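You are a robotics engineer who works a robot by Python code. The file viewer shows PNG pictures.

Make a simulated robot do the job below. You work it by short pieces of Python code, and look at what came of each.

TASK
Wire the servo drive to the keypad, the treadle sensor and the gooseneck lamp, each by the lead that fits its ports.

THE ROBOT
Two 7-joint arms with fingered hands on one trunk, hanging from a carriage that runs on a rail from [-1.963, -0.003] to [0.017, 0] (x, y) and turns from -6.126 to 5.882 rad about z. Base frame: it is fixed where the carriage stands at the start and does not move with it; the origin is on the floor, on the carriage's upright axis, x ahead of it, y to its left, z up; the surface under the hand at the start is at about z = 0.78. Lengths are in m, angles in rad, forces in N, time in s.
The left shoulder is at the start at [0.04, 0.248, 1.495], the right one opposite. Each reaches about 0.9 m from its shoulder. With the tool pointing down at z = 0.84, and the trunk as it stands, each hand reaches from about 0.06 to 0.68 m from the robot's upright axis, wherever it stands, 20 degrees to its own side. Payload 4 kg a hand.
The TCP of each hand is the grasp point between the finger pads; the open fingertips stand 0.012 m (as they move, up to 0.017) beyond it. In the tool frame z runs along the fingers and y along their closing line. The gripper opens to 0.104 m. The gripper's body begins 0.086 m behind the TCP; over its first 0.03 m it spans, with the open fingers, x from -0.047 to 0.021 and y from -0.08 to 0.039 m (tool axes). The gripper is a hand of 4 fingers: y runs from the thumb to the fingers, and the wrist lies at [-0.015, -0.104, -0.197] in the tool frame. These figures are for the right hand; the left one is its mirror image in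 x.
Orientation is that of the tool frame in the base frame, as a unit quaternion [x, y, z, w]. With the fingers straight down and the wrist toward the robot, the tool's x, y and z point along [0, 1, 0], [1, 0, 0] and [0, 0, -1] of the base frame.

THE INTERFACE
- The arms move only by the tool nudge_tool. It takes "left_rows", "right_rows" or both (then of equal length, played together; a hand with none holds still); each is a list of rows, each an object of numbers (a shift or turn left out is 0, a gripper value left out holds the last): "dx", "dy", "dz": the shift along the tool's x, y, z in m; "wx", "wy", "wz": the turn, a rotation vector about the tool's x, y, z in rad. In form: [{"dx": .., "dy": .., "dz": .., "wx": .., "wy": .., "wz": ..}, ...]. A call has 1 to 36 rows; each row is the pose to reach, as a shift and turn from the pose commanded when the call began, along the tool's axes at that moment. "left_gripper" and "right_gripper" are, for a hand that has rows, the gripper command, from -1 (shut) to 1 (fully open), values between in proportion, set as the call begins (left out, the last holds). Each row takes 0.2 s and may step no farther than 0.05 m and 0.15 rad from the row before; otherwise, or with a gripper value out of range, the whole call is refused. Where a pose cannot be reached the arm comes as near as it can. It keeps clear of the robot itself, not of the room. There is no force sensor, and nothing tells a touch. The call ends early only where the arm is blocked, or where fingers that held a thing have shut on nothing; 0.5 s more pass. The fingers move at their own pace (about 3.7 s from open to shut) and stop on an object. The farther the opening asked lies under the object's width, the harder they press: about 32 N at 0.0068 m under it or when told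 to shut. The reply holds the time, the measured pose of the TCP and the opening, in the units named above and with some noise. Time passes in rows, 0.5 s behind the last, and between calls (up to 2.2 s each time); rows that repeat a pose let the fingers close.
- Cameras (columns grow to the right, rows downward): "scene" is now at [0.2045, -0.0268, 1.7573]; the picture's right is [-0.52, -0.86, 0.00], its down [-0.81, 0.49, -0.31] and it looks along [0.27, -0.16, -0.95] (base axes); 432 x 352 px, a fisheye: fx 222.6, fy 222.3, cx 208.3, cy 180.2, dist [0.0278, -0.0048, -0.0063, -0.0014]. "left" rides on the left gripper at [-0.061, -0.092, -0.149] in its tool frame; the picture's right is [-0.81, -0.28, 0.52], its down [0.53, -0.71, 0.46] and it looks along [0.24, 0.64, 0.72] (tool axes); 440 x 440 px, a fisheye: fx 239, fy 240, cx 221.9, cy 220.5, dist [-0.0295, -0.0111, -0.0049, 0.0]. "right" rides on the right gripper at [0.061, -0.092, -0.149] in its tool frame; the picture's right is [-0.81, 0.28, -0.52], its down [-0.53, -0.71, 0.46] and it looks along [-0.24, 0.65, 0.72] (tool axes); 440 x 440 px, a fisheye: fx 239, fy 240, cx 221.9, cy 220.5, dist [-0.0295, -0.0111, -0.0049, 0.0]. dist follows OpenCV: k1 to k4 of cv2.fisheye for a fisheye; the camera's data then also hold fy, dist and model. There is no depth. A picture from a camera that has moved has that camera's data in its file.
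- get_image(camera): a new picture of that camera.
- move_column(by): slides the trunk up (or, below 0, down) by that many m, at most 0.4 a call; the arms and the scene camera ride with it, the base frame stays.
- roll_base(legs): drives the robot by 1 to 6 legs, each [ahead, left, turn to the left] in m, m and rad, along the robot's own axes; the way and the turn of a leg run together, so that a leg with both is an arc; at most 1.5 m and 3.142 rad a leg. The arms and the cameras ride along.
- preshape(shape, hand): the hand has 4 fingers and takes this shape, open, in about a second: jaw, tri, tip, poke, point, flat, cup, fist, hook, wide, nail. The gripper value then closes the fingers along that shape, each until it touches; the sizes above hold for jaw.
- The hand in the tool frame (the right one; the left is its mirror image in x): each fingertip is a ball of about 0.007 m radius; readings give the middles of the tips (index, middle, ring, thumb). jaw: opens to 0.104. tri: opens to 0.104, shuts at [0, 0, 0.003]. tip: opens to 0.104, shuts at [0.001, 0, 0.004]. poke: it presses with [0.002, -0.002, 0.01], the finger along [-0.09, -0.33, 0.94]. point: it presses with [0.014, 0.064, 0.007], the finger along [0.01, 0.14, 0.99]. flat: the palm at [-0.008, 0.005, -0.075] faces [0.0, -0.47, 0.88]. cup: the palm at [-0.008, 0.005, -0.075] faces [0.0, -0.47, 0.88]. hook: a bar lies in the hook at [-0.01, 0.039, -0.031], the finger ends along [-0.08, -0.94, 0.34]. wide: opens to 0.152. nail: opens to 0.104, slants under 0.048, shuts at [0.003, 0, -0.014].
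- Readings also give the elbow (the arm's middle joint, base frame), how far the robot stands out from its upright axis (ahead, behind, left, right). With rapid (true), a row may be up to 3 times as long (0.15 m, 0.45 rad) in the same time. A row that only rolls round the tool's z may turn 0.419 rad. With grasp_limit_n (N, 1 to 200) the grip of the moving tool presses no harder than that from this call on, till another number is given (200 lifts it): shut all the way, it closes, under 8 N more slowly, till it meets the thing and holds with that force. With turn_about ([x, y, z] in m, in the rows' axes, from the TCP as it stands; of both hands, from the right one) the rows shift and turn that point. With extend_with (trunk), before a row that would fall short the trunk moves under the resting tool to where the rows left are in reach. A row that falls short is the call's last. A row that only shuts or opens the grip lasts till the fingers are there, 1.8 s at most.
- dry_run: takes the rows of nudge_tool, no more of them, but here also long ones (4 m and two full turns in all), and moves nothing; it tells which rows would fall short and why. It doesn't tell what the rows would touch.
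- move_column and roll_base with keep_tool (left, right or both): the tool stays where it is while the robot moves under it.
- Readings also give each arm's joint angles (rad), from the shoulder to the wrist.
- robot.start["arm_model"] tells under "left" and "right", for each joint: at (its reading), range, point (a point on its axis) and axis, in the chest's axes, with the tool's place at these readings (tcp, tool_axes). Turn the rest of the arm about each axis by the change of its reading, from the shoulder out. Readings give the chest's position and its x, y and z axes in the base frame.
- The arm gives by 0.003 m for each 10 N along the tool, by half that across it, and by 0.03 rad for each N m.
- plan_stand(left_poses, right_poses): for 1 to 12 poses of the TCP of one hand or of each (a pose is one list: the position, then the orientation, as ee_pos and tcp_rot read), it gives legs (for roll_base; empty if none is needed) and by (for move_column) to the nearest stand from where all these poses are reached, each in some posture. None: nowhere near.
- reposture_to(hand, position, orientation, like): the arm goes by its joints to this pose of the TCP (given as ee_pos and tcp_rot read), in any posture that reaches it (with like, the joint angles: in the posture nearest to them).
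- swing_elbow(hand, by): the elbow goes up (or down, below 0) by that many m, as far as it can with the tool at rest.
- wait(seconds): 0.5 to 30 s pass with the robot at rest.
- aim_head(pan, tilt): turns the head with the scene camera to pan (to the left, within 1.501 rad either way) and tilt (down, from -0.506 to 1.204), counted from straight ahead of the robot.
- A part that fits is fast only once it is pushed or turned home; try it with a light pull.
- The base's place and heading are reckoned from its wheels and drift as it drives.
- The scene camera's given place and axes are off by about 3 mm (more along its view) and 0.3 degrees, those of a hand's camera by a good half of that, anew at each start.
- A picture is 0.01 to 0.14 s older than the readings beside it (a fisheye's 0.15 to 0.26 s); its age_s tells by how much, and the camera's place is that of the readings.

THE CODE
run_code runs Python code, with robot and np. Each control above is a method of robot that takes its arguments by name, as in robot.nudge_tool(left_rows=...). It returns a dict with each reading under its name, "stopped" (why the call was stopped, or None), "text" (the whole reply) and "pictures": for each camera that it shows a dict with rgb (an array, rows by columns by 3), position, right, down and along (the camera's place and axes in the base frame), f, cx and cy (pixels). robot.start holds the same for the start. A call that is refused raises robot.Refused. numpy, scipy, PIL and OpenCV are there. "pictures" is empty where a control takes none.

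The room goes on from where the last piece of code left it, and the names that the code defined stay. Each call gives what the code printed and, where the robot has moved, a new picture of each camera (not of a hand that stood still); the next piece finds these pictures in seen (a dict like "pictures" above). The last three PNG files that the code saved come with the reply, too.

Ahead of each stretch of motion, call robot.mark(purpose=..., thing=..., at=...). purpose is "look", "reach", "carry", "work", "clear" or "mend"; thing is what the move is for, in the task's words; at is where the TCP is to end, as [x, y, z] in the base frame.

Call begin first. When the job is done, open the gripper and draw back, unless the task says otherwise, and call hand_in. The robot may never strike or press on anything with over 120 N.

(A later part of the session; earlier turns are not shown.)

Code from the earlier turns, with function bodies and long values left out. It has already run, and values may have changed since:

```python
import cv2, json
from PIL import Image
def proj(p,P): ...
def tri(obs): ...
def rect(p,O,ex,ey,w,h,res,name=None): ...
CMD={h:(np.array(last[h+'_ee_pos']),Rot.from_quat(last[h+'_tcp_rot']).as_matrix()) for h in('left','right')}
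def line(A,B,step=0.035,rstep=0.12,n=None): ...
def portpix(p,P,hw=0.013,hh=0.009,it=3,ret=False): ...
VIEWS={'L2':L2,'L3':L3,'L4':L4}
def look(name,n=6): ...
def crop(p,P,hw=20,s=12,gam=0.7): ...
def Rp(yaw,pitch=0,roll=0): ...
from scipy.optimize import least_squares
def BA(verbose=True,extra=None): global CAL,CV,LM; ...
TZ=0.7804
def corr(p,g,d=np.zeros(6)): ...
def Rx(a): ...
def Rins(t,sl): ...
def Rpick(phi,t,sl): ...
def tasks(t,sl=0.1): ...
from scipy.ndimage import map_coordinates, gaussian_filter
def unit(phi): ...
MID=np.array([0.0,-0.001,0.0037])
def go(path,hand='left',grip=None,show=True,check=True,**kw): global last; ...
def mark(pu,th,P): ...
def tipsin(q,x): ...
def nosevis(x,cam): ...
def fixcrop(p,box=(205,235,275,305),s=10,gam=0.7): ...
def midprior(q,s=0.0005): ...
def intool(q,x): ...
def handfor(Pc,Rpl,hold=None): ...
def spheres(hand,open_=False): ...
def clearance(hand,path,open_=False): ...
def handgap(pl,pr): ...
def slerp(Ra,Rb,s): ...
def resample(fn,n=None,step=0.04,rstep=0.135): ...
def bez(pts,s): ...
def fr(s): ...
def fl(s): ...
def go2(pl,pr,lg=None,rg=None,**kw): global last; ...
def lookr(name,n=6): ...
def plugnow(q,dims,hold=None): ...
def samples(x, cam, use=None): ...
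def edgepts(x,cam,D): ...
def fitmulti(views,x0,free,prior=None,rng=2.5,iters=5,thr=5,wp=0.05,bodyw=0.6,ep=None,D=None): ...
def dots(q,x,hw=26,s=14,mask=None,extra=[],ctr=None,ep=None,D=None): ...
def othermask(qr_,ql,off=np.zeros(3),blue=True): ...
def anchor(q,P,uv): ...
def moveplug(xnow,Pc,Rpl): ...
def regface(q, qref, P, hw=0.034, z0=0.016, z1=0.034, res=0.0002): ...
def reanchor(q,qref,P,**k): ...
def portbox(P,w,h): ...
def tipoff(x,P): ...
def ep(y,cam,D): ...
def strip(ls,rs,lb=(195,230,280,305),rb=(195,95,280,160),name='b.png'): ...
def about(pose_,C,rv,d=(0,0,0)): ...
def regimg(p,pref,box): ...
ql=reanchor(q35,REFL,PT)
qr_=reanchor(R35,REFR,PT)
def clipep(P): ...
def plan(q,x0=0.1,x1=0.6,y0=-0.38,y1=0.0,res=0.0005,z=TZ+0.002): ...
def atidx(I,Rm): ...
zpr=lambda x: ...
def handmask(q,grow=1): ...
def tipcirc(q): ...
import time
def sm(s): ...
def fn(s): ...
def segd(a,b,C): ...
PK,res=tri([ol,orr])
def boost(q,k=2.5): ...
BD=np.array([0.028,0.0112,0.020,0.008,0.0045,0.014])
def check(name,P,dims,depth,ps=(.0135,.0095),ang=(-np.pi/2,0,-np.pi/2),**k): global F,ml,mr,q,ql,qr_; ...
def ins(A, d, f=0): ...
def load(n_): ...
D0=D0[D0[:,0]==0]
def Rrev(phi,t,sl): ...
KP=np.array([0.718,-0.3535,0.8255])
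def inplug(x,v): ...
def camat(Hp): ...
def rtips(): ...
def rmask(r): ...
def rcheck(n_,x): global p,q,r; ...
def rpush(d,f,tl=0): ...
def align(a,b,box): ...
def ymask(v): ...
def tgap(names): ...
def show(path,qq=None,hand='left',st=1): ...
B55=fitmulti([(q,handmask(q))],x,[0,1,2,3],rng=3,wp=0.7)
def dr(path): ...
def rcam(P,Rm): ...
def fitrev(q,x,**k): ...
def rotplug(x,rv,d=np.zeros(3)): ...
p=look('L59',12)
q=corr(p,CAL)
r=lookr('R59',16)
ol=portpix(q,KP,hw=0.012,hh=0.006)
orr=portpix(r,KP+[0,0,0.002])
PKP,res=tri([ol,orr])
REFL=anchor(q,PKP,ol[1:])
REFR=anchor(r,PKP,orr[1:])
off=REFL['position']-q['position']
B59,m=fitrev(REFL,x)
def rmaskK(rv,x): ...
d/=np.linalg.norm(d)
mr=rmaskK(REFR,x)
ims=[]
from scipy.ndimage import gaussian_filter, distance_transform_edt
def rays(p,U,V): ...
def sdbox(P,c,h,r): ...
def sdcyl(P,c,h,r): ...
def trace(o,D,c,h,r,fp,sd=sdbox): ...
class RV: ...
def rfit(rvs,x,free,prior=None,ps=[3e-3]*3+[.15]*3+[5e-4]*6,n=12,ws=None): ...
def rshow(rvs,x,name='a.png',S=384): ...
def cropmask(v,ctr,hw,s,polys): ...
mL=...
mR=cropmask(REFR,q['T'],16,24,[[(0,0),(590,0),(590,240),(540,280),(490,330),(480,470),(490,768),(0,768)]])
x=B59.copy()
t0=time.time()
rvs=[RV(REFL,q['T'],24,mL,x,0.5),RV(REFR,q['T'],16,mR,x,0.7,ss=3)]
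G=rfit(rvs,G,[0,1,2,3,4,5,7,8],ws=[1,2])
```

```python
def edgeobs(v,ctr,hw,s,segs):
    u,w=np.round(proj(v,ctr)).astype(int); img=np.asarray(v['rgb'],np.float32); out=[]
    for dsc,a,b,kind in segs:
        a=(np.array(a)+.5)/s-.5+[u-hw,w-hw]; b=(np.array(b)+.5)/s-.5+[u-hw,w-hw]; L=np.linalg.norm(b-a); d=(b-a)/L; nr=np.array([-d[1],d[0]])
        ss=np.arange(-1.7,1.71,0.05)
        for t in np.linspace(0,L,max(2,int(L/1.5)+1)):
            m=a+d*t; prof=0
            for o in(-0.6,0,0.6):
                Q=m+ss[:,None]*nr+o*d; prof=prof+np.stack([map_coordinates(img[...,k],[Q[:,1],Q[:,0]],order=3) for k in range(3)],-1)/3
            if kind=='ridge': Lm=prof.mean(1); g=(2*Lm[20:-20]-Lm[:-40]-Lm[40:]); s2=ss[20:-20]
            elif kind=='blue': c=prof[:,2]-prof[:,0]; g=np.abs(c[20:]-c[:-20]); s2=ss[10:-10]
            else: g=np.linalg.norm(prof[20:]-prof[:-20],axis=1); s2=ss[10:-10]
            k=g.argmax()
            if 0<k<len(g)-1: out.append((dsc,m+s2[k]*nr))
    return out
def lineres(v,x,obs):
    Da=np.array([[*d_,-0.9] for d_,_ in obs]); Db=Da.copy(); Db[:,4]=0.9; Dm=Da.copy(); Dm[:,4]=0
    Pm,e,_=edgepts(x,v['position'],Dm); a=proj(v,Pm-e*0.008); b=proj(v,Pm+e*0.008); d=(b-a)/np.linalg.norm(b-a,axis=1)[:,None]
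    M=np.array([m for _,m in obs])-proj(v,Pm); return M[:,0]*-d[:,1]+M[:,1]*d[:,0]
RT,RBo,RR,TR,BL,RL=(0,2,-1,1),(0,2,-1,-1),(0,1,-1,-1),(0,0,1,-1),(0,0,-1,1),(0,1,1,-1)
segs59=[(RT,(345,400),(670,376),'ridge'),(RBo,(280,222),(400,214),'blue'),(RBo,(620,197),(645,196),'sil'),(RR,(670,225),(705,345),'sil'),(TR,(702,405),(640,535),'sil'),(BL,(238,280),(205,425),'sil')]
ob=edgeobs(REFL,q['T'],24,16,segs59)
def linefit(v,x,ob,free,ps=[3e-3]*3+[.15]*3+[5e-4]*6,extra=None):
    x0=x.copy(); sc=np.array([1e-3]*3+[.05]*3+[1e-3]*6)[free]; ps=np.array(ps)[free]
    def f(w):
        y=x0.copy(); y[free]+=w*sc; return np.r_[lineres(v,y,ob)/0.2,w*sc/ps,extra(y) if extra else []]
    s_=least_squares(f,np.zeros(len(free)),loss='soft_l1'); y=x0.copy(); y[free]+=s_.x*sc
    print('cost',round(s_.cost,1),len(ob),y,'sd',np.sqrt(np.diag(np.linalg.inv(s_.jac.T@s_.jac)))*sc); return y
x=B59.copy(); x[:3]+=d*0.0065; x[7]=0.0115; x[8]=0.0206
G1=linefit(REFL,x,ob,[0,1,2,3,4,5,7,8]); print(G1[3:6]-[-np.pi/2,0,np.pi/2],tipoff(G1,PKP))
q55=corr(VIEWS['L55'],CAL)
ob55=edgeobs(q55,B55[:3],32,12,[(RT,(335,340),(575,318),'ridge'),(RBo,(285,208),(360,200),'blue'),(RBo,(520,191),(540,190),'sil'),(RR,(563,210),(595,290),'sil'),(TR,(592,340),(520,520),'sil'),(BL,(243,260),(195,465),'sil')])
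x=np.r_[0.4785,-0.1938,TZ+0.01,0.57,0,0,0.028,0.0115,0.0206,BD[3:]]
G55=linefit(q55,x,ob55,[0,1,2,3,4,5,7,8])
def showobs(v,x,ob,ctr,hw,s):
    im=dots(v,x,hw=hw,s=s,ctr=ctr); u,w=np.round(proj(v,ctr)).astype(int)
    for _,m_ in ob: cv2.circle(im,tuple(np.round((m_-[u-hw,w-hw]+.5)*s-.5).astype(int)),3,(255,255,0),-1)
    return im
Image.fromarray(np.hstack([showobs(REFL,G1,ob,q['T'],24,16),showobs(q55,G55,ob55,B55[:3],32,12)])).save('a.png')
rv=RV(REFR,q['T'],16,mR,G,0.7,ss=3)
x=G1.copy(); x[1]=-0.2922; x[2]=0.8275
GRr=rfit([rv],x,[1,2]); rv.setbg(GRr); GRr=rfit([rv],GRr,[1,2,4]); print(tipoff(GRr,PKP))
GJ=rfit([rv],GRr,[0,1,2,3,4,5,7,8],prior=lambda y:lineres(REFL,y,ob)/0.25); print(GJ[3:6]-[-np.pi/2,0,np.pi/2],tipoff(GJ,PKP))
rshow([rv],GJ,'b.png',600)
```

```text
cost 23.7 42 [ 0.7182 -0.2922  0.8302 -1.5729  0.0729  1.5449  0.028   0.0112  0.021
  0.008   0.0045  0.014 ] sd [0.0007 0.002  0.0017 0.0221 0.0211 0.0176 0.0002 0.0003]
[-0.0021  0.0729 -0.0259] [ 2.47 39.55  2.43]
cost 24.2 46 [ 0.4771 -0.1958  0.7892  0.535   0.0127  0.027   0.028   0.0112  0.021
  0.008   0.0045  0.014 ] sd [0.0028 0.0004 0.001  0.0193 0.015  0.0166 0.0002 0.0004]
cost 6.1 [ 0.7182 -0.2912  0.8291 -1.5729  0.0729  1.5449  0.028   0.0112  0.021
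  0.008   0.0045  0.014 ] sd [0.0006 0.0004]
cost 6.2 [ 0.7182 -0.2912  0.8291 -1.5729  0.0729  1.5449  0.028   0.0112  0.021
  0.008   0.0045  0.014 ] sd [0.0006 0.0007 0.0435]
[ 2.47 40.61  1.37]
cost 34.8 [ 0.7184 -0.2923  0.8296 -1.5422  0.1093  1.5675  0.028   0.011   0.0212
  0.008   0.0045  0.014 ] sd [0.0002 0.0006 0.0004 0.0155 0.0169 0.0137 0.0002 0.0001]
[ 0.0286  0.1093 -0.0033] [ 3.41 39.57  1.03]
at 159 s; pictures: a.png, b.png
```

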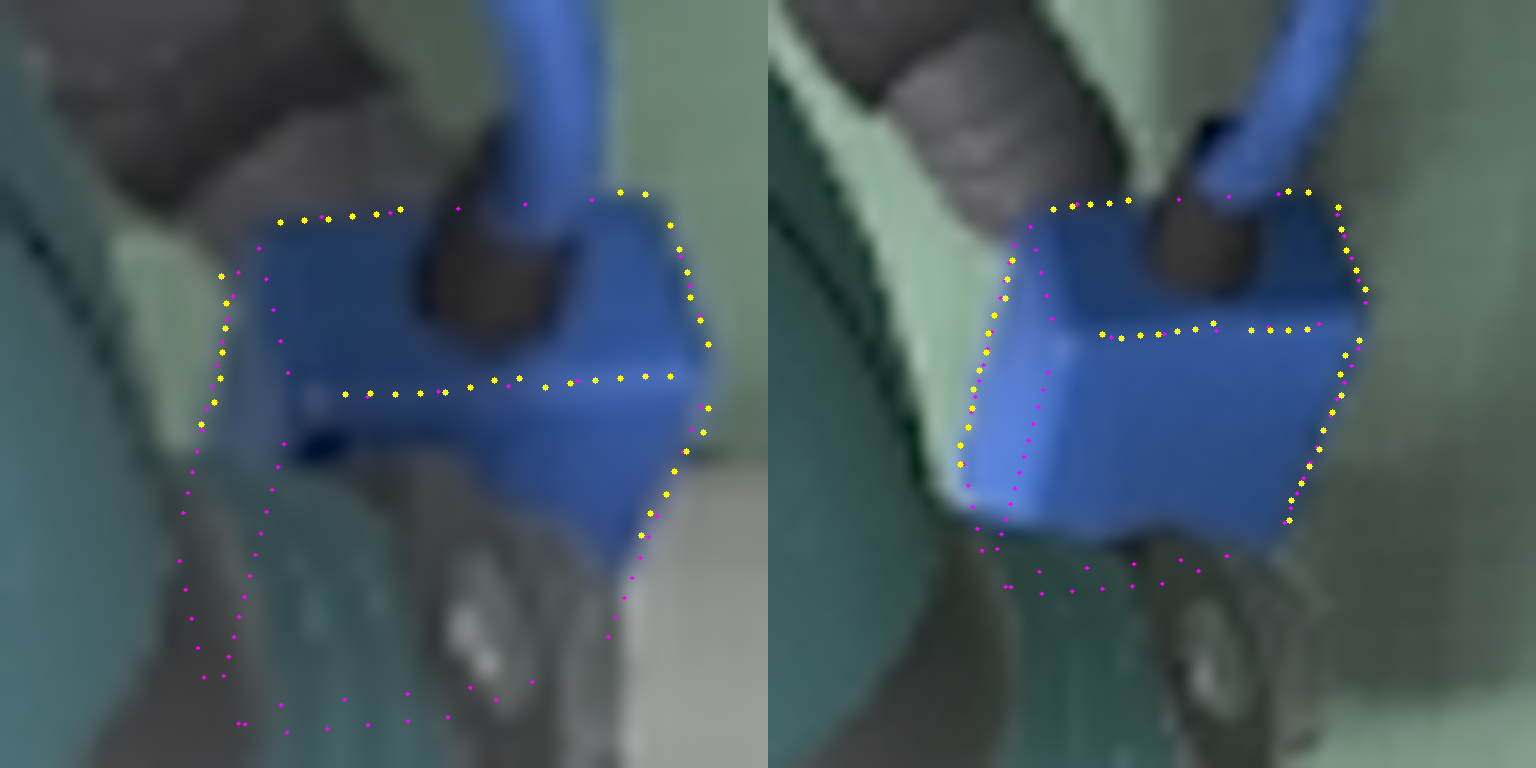

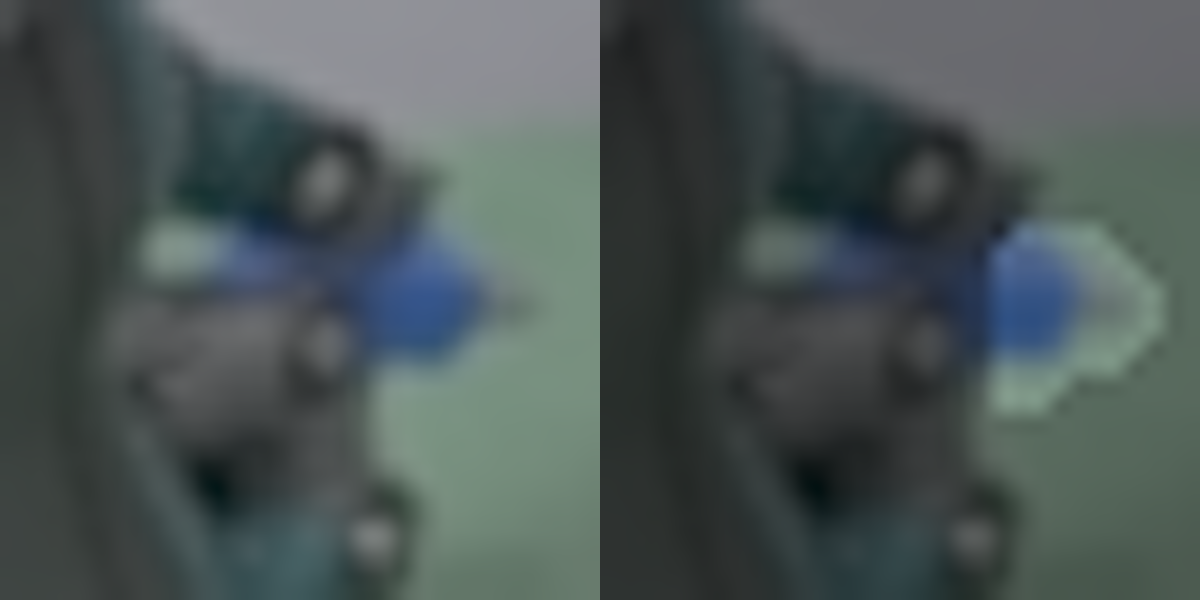

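```python
G=GJ.copy(); G[3]=-np.pi/2+0.018; G[4]=0.10; G[5]=np.pi/2-0.015
Gq=G.copy(); Gq[:3]-=off; HOLD=intool(q,Gq); BD2=G[6:].copy()
Rt_=Rp(-np.pi/2,0.025,np.pi/2)
H=moveplug(G,PKP+[0,0.005,0]-Rt_[:,0]*0.022,Rt_)
print(H[0]-CMD['left'][0],clearance('left',[(H[0]+[0.002,-0.001,0.001],H[1]),(H[0]+[0.002,-0.014,0.001],H[1])]))
mark('carry','keypad lead (blue), second plug, to the keypad',H[0])
go(line(CMD['left'],H,n=3))
def checkK(name,depth,hold=None):
    global p,q,r,ql,qr_,rv
    p=look('L'+name,5); q=corr(p,CAL); r=lookr('R'+name,8)
    ql=reanchor(q,REFL,PKP,hw=0.03,z0=0.019,z1=0.036); ql['T']=q['T']+ql['position']-q['position']
    sh=align(VIEWS['R59'],r,(160,42,200,95)); qr_=anchor(r,PKP,proj(REFR,PKP)+sh[:2]); print('right shift',sh)
    x=plugnow(ql,BD2,hold); print('by label + hold',tipoff(x,PKP),'lag',((ql['T']-CMD['left'][0])*1000).round(1),'plug shift in hand px',align(VIEWS['L59'],p,(214,254,249,270)))
    return x
x=checkK('60',-0.005)
ctr=ql['T']; mR=np.zeros((440,440),np.uint8); c0=proj(qr_,inplug(x,[0.014,0,0])); mR[:,:int(round(c0[0]-3))]=1; mR[:int(round(c0[1]-3.5)),:]=1
cv2.circle(mR,tuple(np.round(proj(qr_,PKP)+[1,0]).astype(int)),3,1,-1)
rv=RV(qr_,ctr,16,mR,x,0.7,ss=3); X=rfit([rv],x,[1,2]); print(tipoff(X,PKP))
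rshow([rv],X,'b.png',600)
Image.fromarray(np.hstack([dots(ql,x,hw=32,s=12,ctr=ql['T']+[0,-0.01,0],extra=portbox(PKP,.0155,.006)),dots(qr_,x,hw=16,s=24,ctr=ql['T']+[0,-0.012,0],extra=portbox(PKP,.0155,.006))])).save('a.png')
```

```text
[-0.0027 -0.0344 -0.0031] {'keypad': 0.007, 'table': 0.009}
t 161.0 stopped None pos [ 0.7107 -0.3234  0.8266] err mm [-0.7 -1.1  0.9] rot err [ 0.0036 -0.0029 -0.0001] open 0.0054 
 q [-0.25, 1.361, -0.408, 1.3, 0.222, -0.216, -1.583] elbow [0.4409, 0.0459, 1.1705] chest [-0.1186, -0.0, 1.2554] tips [0.0, 0.0109, 0.0041] [0.0006, -0.011, 0.0024]
L60 cam in tool [-0.0618 -0.0919 -0.148 ]
label match 0.972
right shift [0.     0.     0.9933]
by label + hold [-2.59  4.86  0.48] lag [-0.3 -1.7  1.6] plug shift in hand px [0.    0.    0.965]
cost 14.7 [ 0.713  -0.3262  0.8267 -1.5676  0.023   1.5729  0.028   0.011   0.0212
  0.008   0.0045  0.014 ] sd [0.0005 0.0003]
[-2.59  5.55  0.02]
at 167 s; pictures: scene, left, b.png, a.png
```

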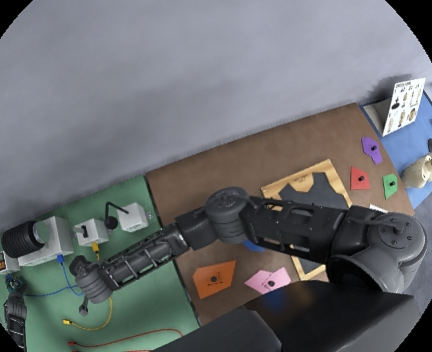

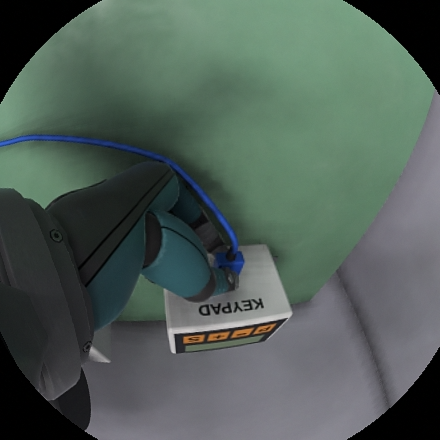

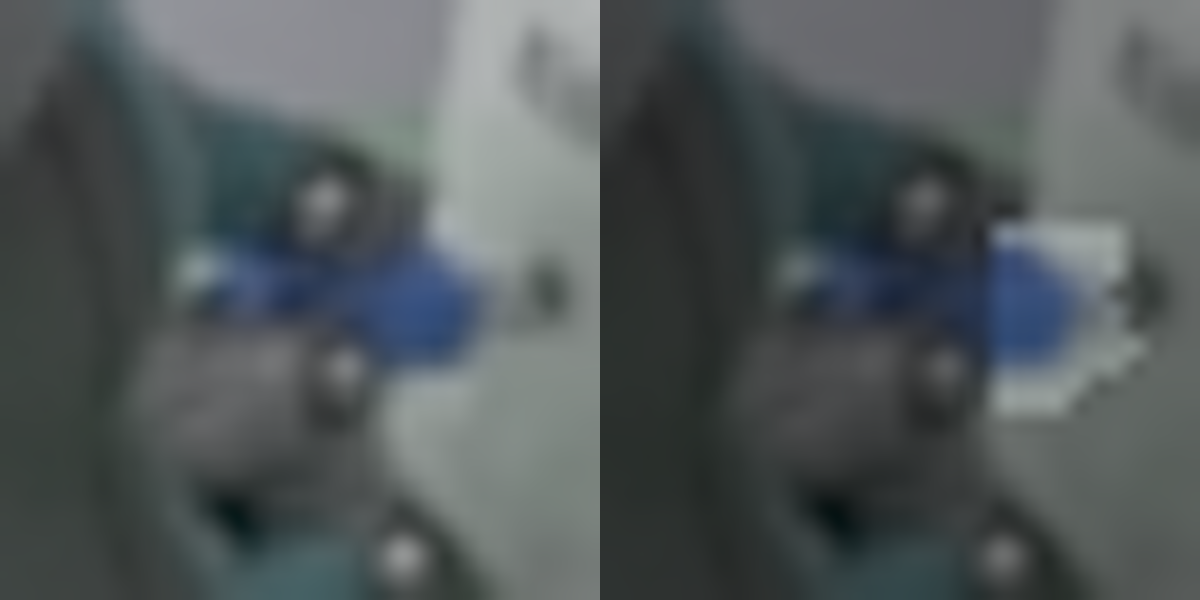

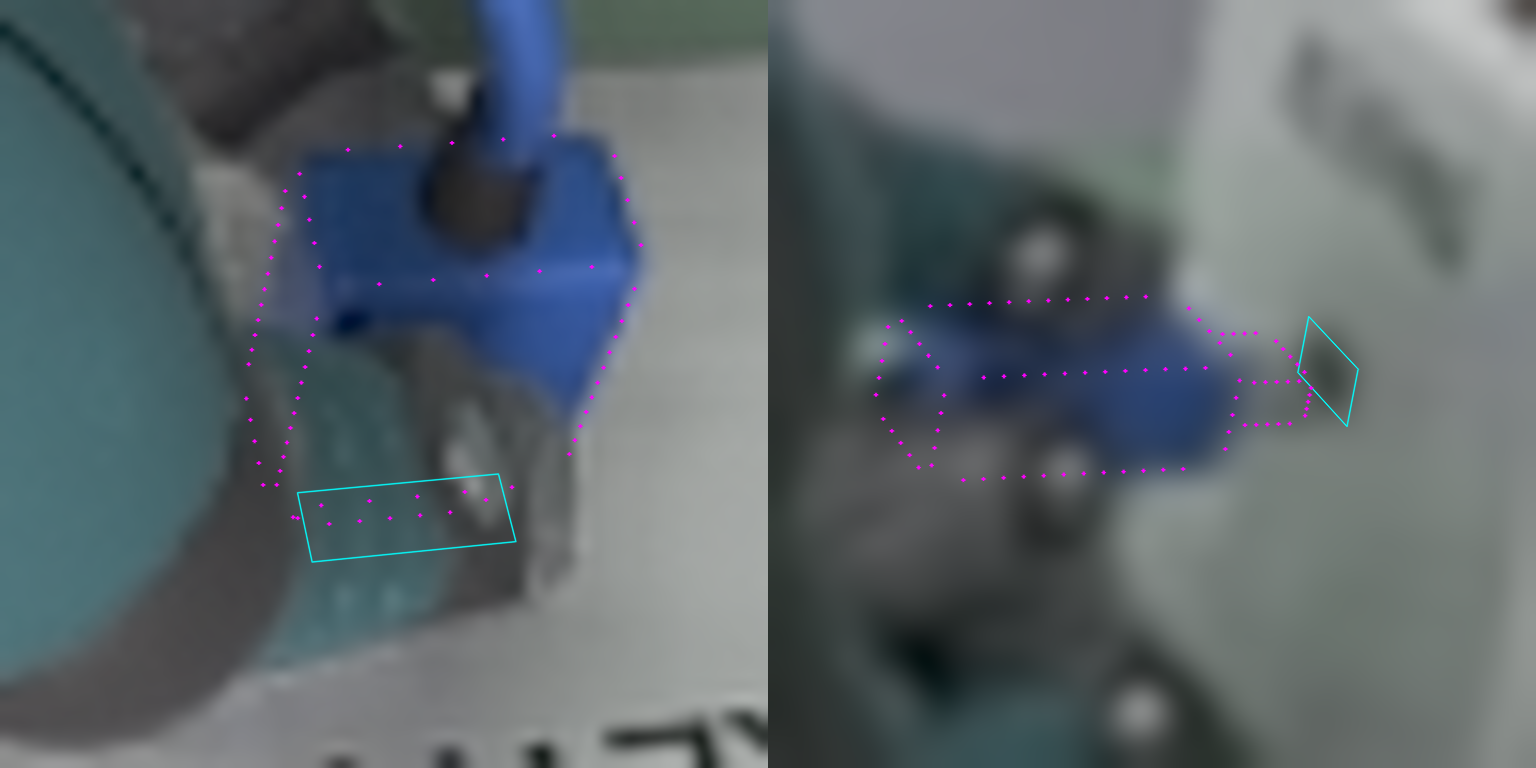

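```python
def align(a,b,box):
    A_=np.asarray(a['rgb'],float).mean(2); B_=np.asarray(b['rgb'],float).mean(2)
    ys,xs=np.mgrid[box[1]:box[3],box[0]:box[2]]
    def f(v): return (map_coordinates(B_,[ys+v[1],xs+v[0]],order=3)*v[2]-A_[ys,xs]).ravel()
    return least_squares(f,[0.05,0.05,1],loss='soft_l1',f_scale=3).x
go([(CMD['left'][0]+[0.0025,-0.003,0],CMD['left'][1])])
x=checkK('61',-0.002)
def rightK(x):
    global rv
    ctr=ql['T']; mR=np.zeros((440,440),np.uint8); c0=proj(qr_,inplug(x,[0.014,0,0])); mR[:,:int(round(c0[0]-3))]=1; mR[:int(round(c0[1]-3.5)),:]=1
    rv=RV(qr_,ctr,16,mR,x,0.7,ss=3,ymin=PKP[1]); X=rfit([rv],x,[1,2]); print('by right view',tipoff(X,PKP))
    Image.fromarray(np.hstack([dots(ql,x,hw=32,s=12,ctr=ql['T']+[0,-0.01,0],extra=portbox(PKP,.0155,.006)),dots(qr_,X,hw=16,s=24,ctr=PKP+[0,0.012,0],extra=portbox(PKP,.0155,.006))])).save('a.png'); return X
X=rightK(x)
```

```text
t 171.3 stopped None pos [ 0.7136 -0.3267  0.8258] err mm [-0.3 -1.4  0.1] rot err [ 0.0038  0.0002 -0.0032] open 0.0054 
 q [-0.201, 1.36, -0.452, 1.283, 0.255, -0.209, -1.614] elbow [0.4446, 0.0439, 1.1721] chest [-0.1186, 0.0002, 1.2554] tips [0.0, 0.0109, 0.0041] [0.0006, -0.011, 0.0024]
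L61 cam in tool [-0.0604 -0.0916 -0.1497]
label match 0.968
right shift [-0.1099  0.0494  1.0245]
by label + hold [0.59 1.75 0.54] lag [ 0.4 -1.8  1.7] plug shift in hand px [-0.19    0.0652  0.9498]
cost 32.3 [ 0.7162 -0.3307  0.8272 -1.5681  0.0227  1.5734  0.028   0.011   0.0212
  0.008   0.0045  0.014 ] sd [0.0004 0.0003]
by right view [0.59 1.04 0.58]
at 171 s; pictures: scene, left, a.png
```

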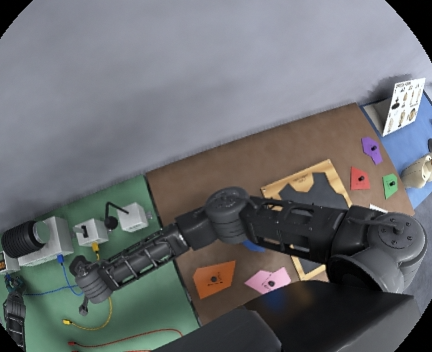

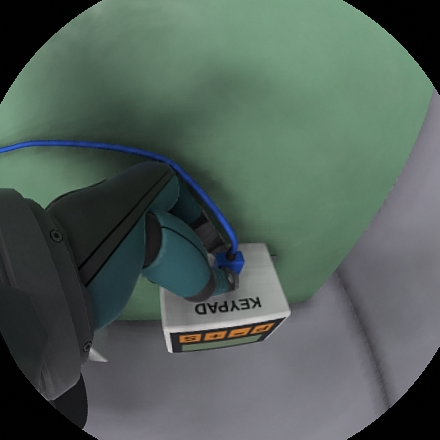

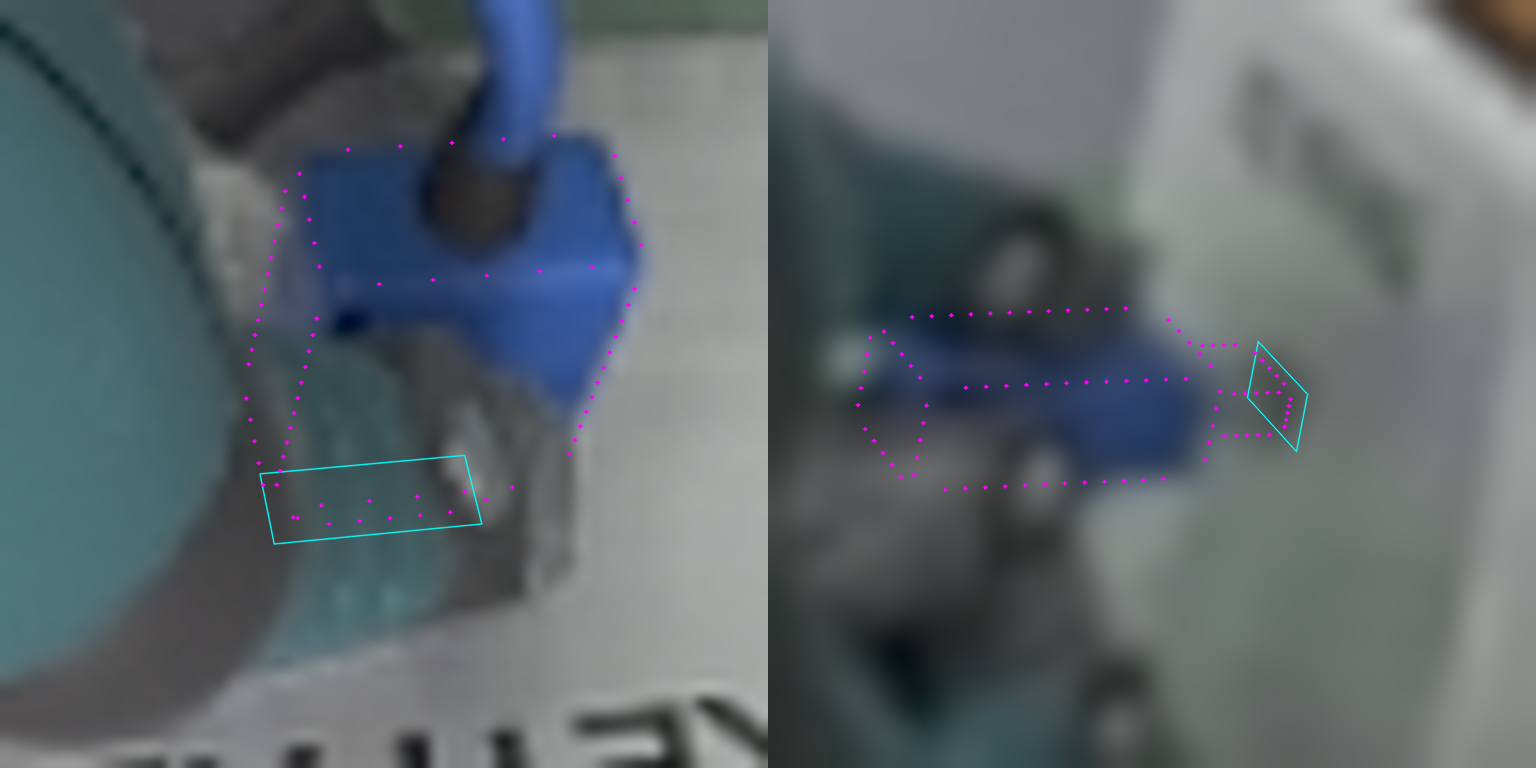

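```python
A=(CMD['left'][0]+[-0.0004,-0.0016,-0.0005],CMD['left'][1])
def insK(d,f=0,rv=(0,0,0)): return about(A,A[0]+A[1]@MID,np.array(rv,float),[0.0008*f,-d,0.0008*f])
mark('work','keypad lead (blue), second plug, into the keypad',insK(0.008)[0])
go([insK(0.0005),insK(0.0035,0.2),insK(0.0065,0.6)],grip=-1,grasp_limit_n=9.5)
x=checkK('62',0.002); X=rightK(x); load('L61'); load('L62')
Image.fromarray(np.vstack([np.hstack([fixcrop(VIEWS['L'+n_],(195,235,265,290),7,0.55) for n_ in('60','61','62')]),np.hstack([fixcrop(VIEWS['R'+n_],(130,54,165,80),14,0.55) for n_ in('60','61','62')])])).save('b.png')
```

```text
t 172.2 stopped None pos [ 0.7153 -0.3305  0.8269] err mm [1.3 2.9 1.3] rot err [0.0067 0.0012 0.003 ] open 0.0049 
 q [-0.134, 1.354, -0.51, 1.265, 0.298, -0.211, -1.658] elbow [0.4446, 0.039, 1.1663] chest [-0.1195, -0.0003, 1.2549] tips [-0.0021, 0.0114, 0.0054] [-0.0003, -0.011, 0.0032]
L62 cam in tool [-0.0618 -0.0894 -0.1487]
label match 0.956
right shift [ 0.6653 -0.1881  0.9926]
by label + hold [ 1.92 -2.42  0.07] lag [1.6 2.1 1.3] plug shift in hand px [ 1.6846 -1.3596  0.8372]
cost 13.1 [ 0.7175 -0.3322  0.8267 -1.5671  0.0239  1.5719  0.028   0.011   0.0212
  0.008   0.0045  0.014 ] sd [0.0006 0.0003]
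by right view [ 1.92 -0.4   0.04]
L61 [ 0.7139 -0.3253  0.8257] lag [-0.4 -1.  -0. ] fk [-0.2 -1.9  0.8] chest y 0.0002 [[0.0, 10.9, 4.1], [0.6, -11.0, 2.4]]
L62 [ 0.714  -0.3334  0.8256] lag [ 1.7  3.2 -0.5] fk [1.5 1.3 0.2] chest y -0.0003 [[-2.1, 11.4, 5.4], [-0.3, -11.0, 3.2]]
at 179 s; pictures: scene, left, a.png, b.png
```

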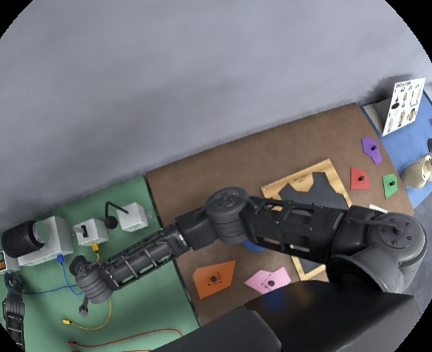

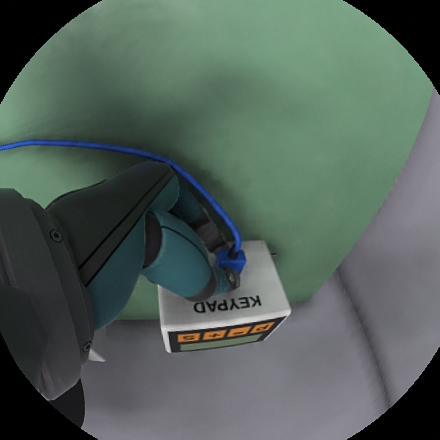

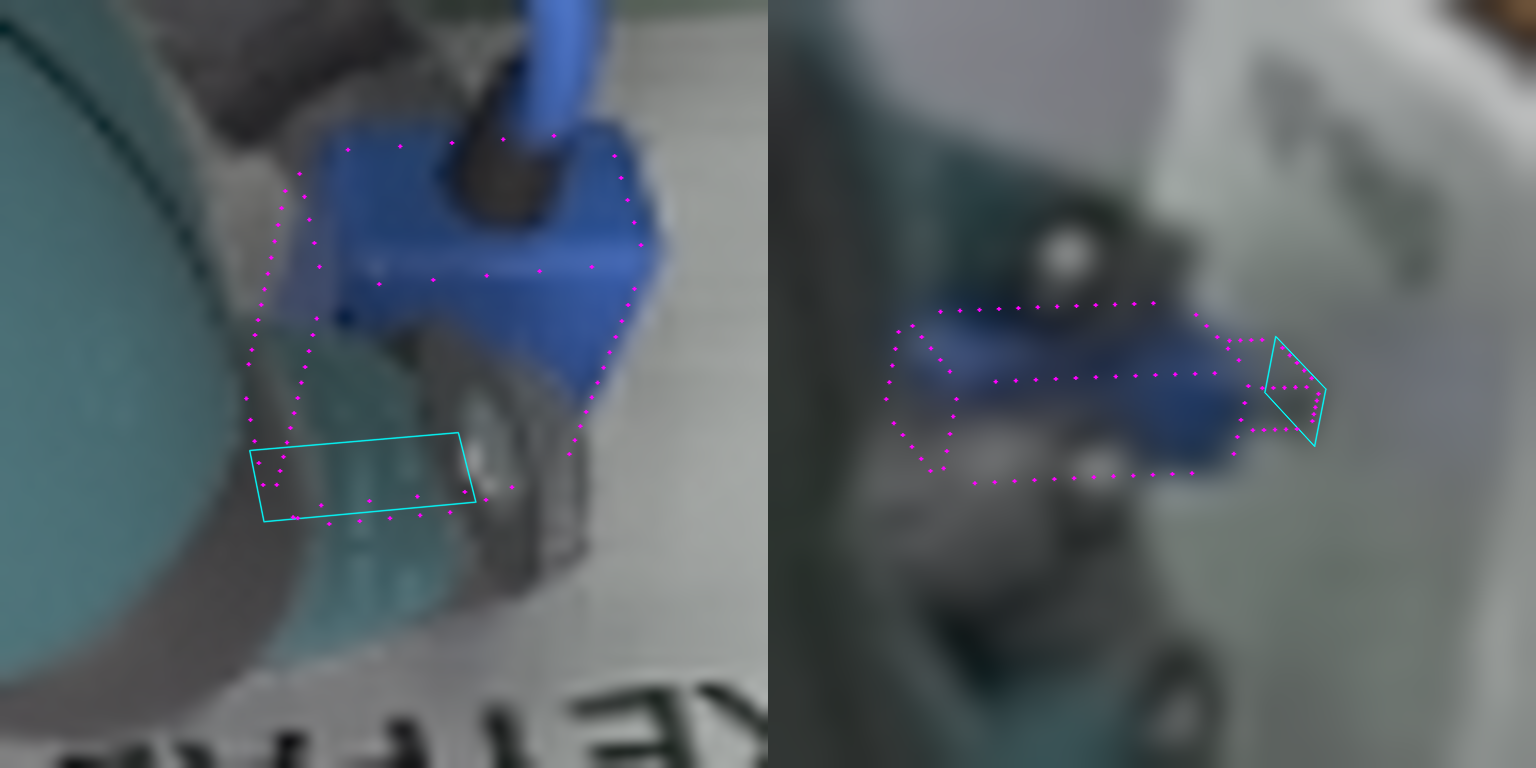

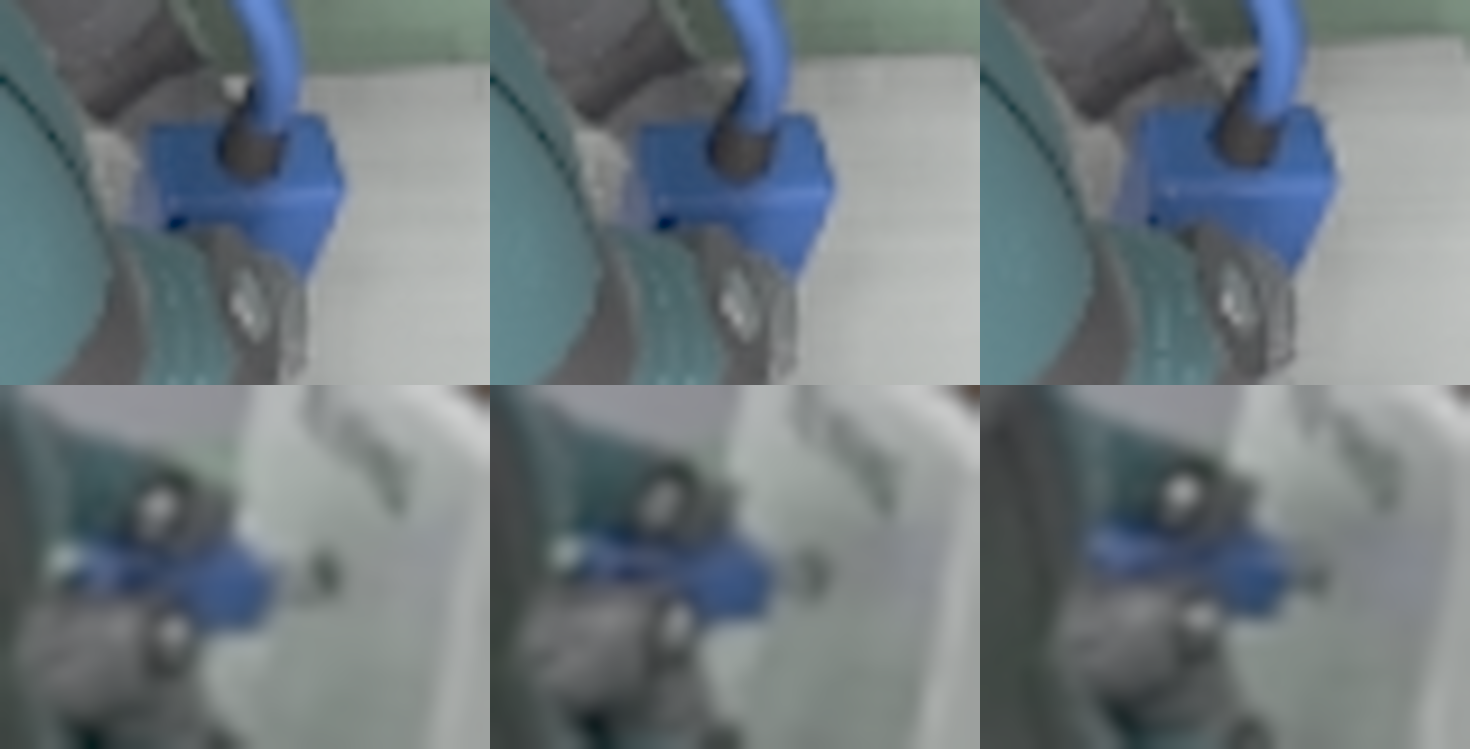

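```python
def trackK(shift,x,use=(0,1,2,3,4,5),fitR=True):
    global ob
    q59=corr(VIEWS['L59'],CAL); u0=np.round(proj(REFL,q59['T'])); u1=np.round(proj(ql,ql['T']))
    o=(u0-u1+np.array(shift))*16
    sg=[(d_,np.array(a)+o,np.array(b)+o,k) for d_,a,b,k in segs59]
    ob=edgeobs(ql,ql['T'],24,16,[sg[i] for i in use])
    X=rfit([rv],x,[0,1,2,3,4,5],prior=lambda y:lineres(ql,y,ob)/0.3,ps=[3e-3]*3+[.06]*3+[5e-4]*6)
    print('angles',(X[3:6]-[-np.pi/2,0,np.pi/2]).round(3),'tip',tipoff(X,PKP),'rear',((inplug(X,[-0.014,0,0])-PKP)*1000).round(1),'tips',tipsin(ql,X).round(1).tolist())
    Image.fromarray(np.hstack([showobs(ql,X,ob,ql['T'],24,16),dots(qr_,X,hw=16,s=24,ctr=PKP+[0,0.012,0],extra=portbox(PKP,.0155,.006))])).save('a.png'); return X
X62=trackK([1.7,-1.4],X)
```

```text
cost 33.8 [ 0.7181 -0.3319  0.827  -1.5632  0.0487  1.6219  0.028   0.011   0.0212
  0.008   0.0045  0.014 ] sd [0.0002 0.0005 0.0003 0.0143 0.0106 0.0127]
angles [0.008 0.049 0.051] tip [ 2.65 -0.14 -0.24] rear [ 2.4 35.8  1.5] tips [[2.3, -11.9, -0.9], [1.3, 10.6, -1.4]]
at 179 s; pictures: a.png
```

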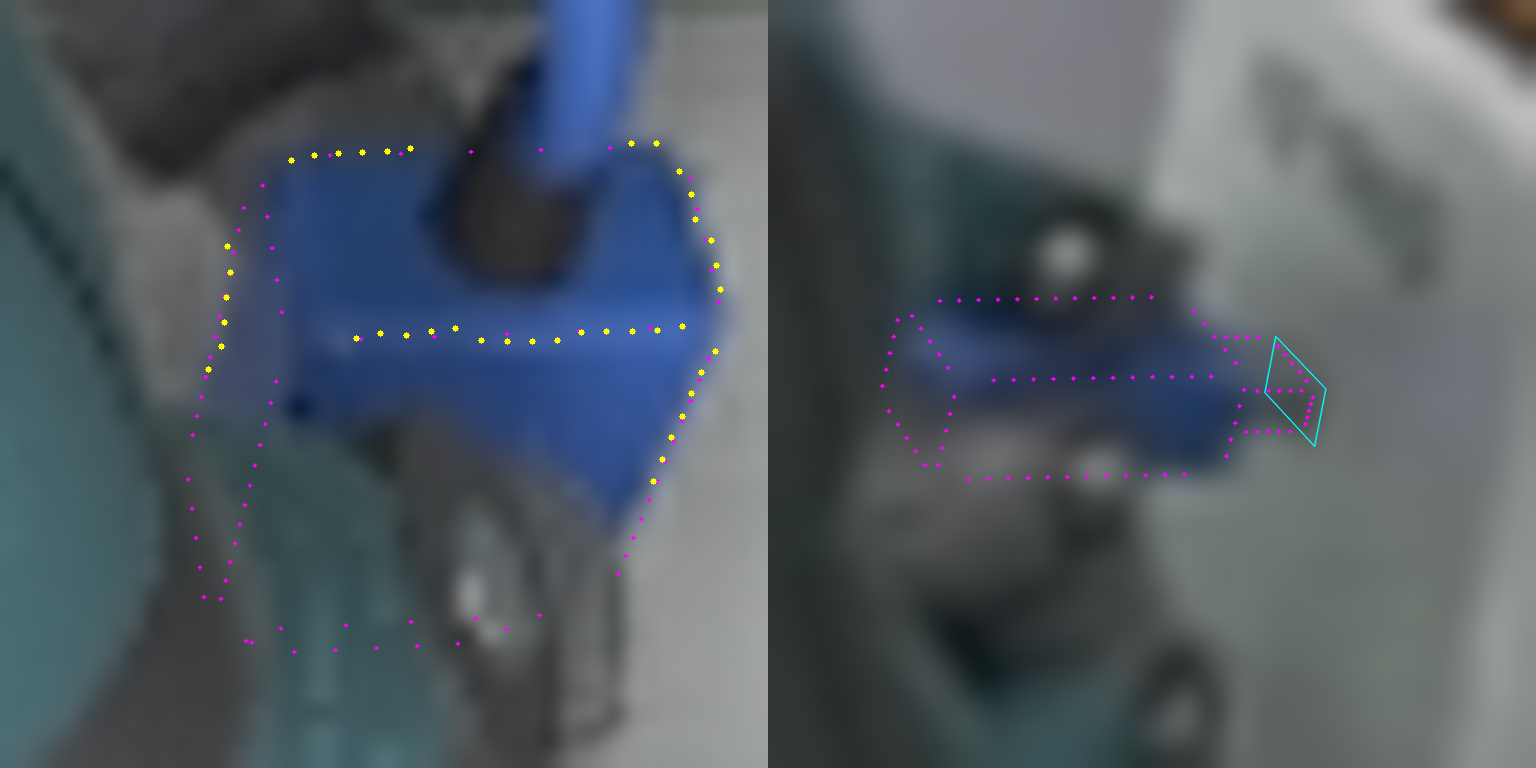

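```python
def leftonly(n_,shift,x):
    v0=corr(VIEWS[n_],CAL); v=reanchor(v0,REFL,PKP,hw=0.03,z0=0.019,z1=0.036); v['T']=v0['T']+v['position']-v0['position']
    q59=corr(VIEWS['L59'],CAL); o=(np.round(proj(REFL,q59['T']))-np.round(proj(v,v['T']))+np.array(shift))*16
    ob=edgeobs(v,v['T'],24,16,[(d_,np.array(a)+o,np.array(b)+o,k) for d_,a,b,k in segs59])
    X=linefit(v,x,ob,[0,2,3,4,5]); print(n_,'angles',(X[3:6]-[-np.pi/2,0,np.pi/2]).round(3),'tip',tipoff(X,PKP),'rear',((inplug(X,[-0.014,0,0])-PKP)*1000).round(1)); return v,X
outs=[]
for n_,sh,dy in(('L60',[0,0],0.0052),('L61',[0,0],0.0016),('L62',[1.7,-1.4],-0.0003)):
    outs.append(leftonly(n_,sh,np.r_[PKP+[0,0.022+dy,0],-np.pi/2,0.03,np.pi/2,BD2]))
Image.fromarray(np.hstack([(np.clip(rect(v,[PKP[0]+0.022,PKP[1]+0.005,X[2]+0.005],[-1,0,0],[0,1,0],0.044,0.055,0.0001)/255,0,1)**.55*255).astype(np.uint8) for v,X in outs])).save('a.png')
```

```text
label match 0.972
cost 26.9 42 [ 0.7132 -0.3265  0.8273 -1.5111  0.037   1.6134  0.028   0.011   0.0212
  0.008   0.0045  0.014 ] sd [0.0001 0.0002 0.0128 0.0145 0.0112]
L60 angles [0.06  0.037 0.043] tip [-1.13  5.25  0.34] rear [-3.3 41.2  1.7]
label match 0.968
cost 24.2 42 [ 0.7165 -0.3301  0.8269 -1.521   0.0437  1.6054  0.028   0.011   0.0212
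  0.008   0.0045  0.014 ] sd [0.0001 0.0002 0.0121 0.014  0.0108]
L61 angles [0.05  0.044 0.035] tip [ 1.98  1.65 -0.22] rear [ 0.2 37.6  1.4]
label match 0.956
cost 25.5 41 [ 0.7184 -0.332   0.8264 -1.5537  0.0771  1.6273  0.028   0.011   0.0212
  0.008   0.0045  0.014 ] sd [0.0001 0.0002 0.0134 0.0148 0.0116]
L62 angles [0.017 0.077 0.057] tip [ 3.09 -0.23 -1.4 ] rear [ 2.5 35.7  1.4]
at 179 s; pictures: a.png
```

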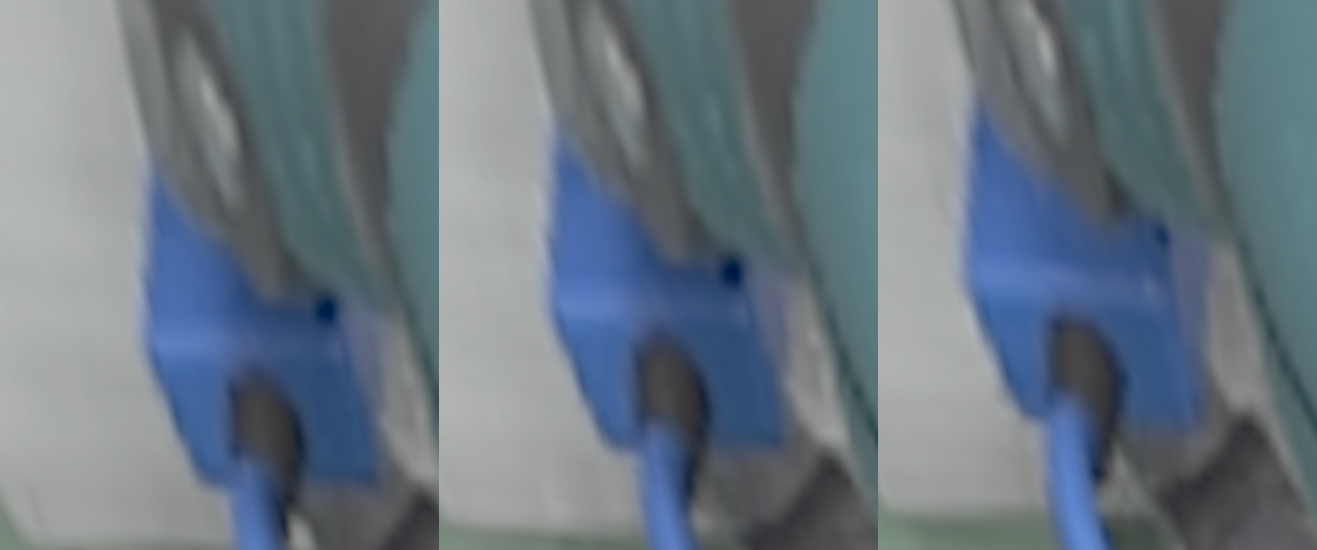

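```python
def atK(dx,d,dz=0,rv=(0,0,0)): return about(A,A[0]+A[1]@MID,np.array(rv,float),np.array([dx,-d,dz])/1000)
go([atK(-0.8,1.0,0.2),atK(-1.6,1.8,0.3,(0,0.02,0)),atK(-2.2,5,0.4,(0,0.025,0)),atK(-2.8,8.5,0.5,(0,0.03,0))])
x=checkK('63',0.002); X=rightK(np.r_[PKP+[0,0.0205,0],x[3:]]); load('L63')
Image.fromarray(np.vstack([np.hstack([fixcrop(VIEWS['L'+n_],(195,235,265,290),7,0.55) for n_ in('61','62','63')]),np.hstack([fixcrop(VIEWS['R'+n_],(130,54,165,80),14,0.55) for n_ in('61','62','63')])])).save('b.png')
X63=trackK(align(VIEWS['L59'],p,(214,254,249,270))[:2],X)
```

```text
t 183.1 stopped None pos [ 0.7136 -0.3321  0.825 ] err mm [ 2.9  3.3 -0.7] rot err [ 0.0073 -0.0059  0.0054] open 0.0047 
 q [-0.089, 1.372, -0.569, 1.269, 0.365, -0.204, -1.684] elbow [0.4445, 0.0377, 1.171] chest [-0.1194, 0.0001, 1.2549] tips [-0.0021, 0.0114, 0.0054] [-0.0012, -0.0112, 0.0029]
L63 cam in tool [-0.0609 -0.0916 -0.1488]
label match 0.94
right shift [ 0.8309 -0.0717  1.002 ]
by label + hold [-0.14 -4.12 -0.9 ] lag [2.8 2.4 0.3] plug shift in hand px [ 1.0393 -2.2513  0.9115]
cost 9.6 [ 0.7157 -0.3323  0.8269 -1.5649  0.0269  1.5466  0.028   0.011   0.0212
  0.008   0.0045  0.014 ] sd [0.0006 0.0003]
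by right view [ 0.13 -0.56  0.13]
L63 [ 0.7107 -0.3354  0.8257] lag [ 2.8  3.3 -1.1] fk [2.5 1.4 0.1] chest y 0.0001 [[-2.1, 11.4, 5.4], [-1.2, -11.2, 2.9]]
cost 31.3 [ 0.7163 -0.3332  0.8262 -1.4995  0.0212  1.5869  0.028   0.011   0.0212
  0.008   0.0045  0.014 ] sd [0.0002 0.0004 0.0003 0.0143 0.0114 0.0128]
angles [0.071 0.021 0.016] tip [ 2.22 -1.41 -0.42] rear [-0.3 34.5  0.3] tips [[2.3, -12.1, -0.6], [1.3, 10.6, -1.4]]
at 183 s; pictures: scene, left, b.png, a.png
```

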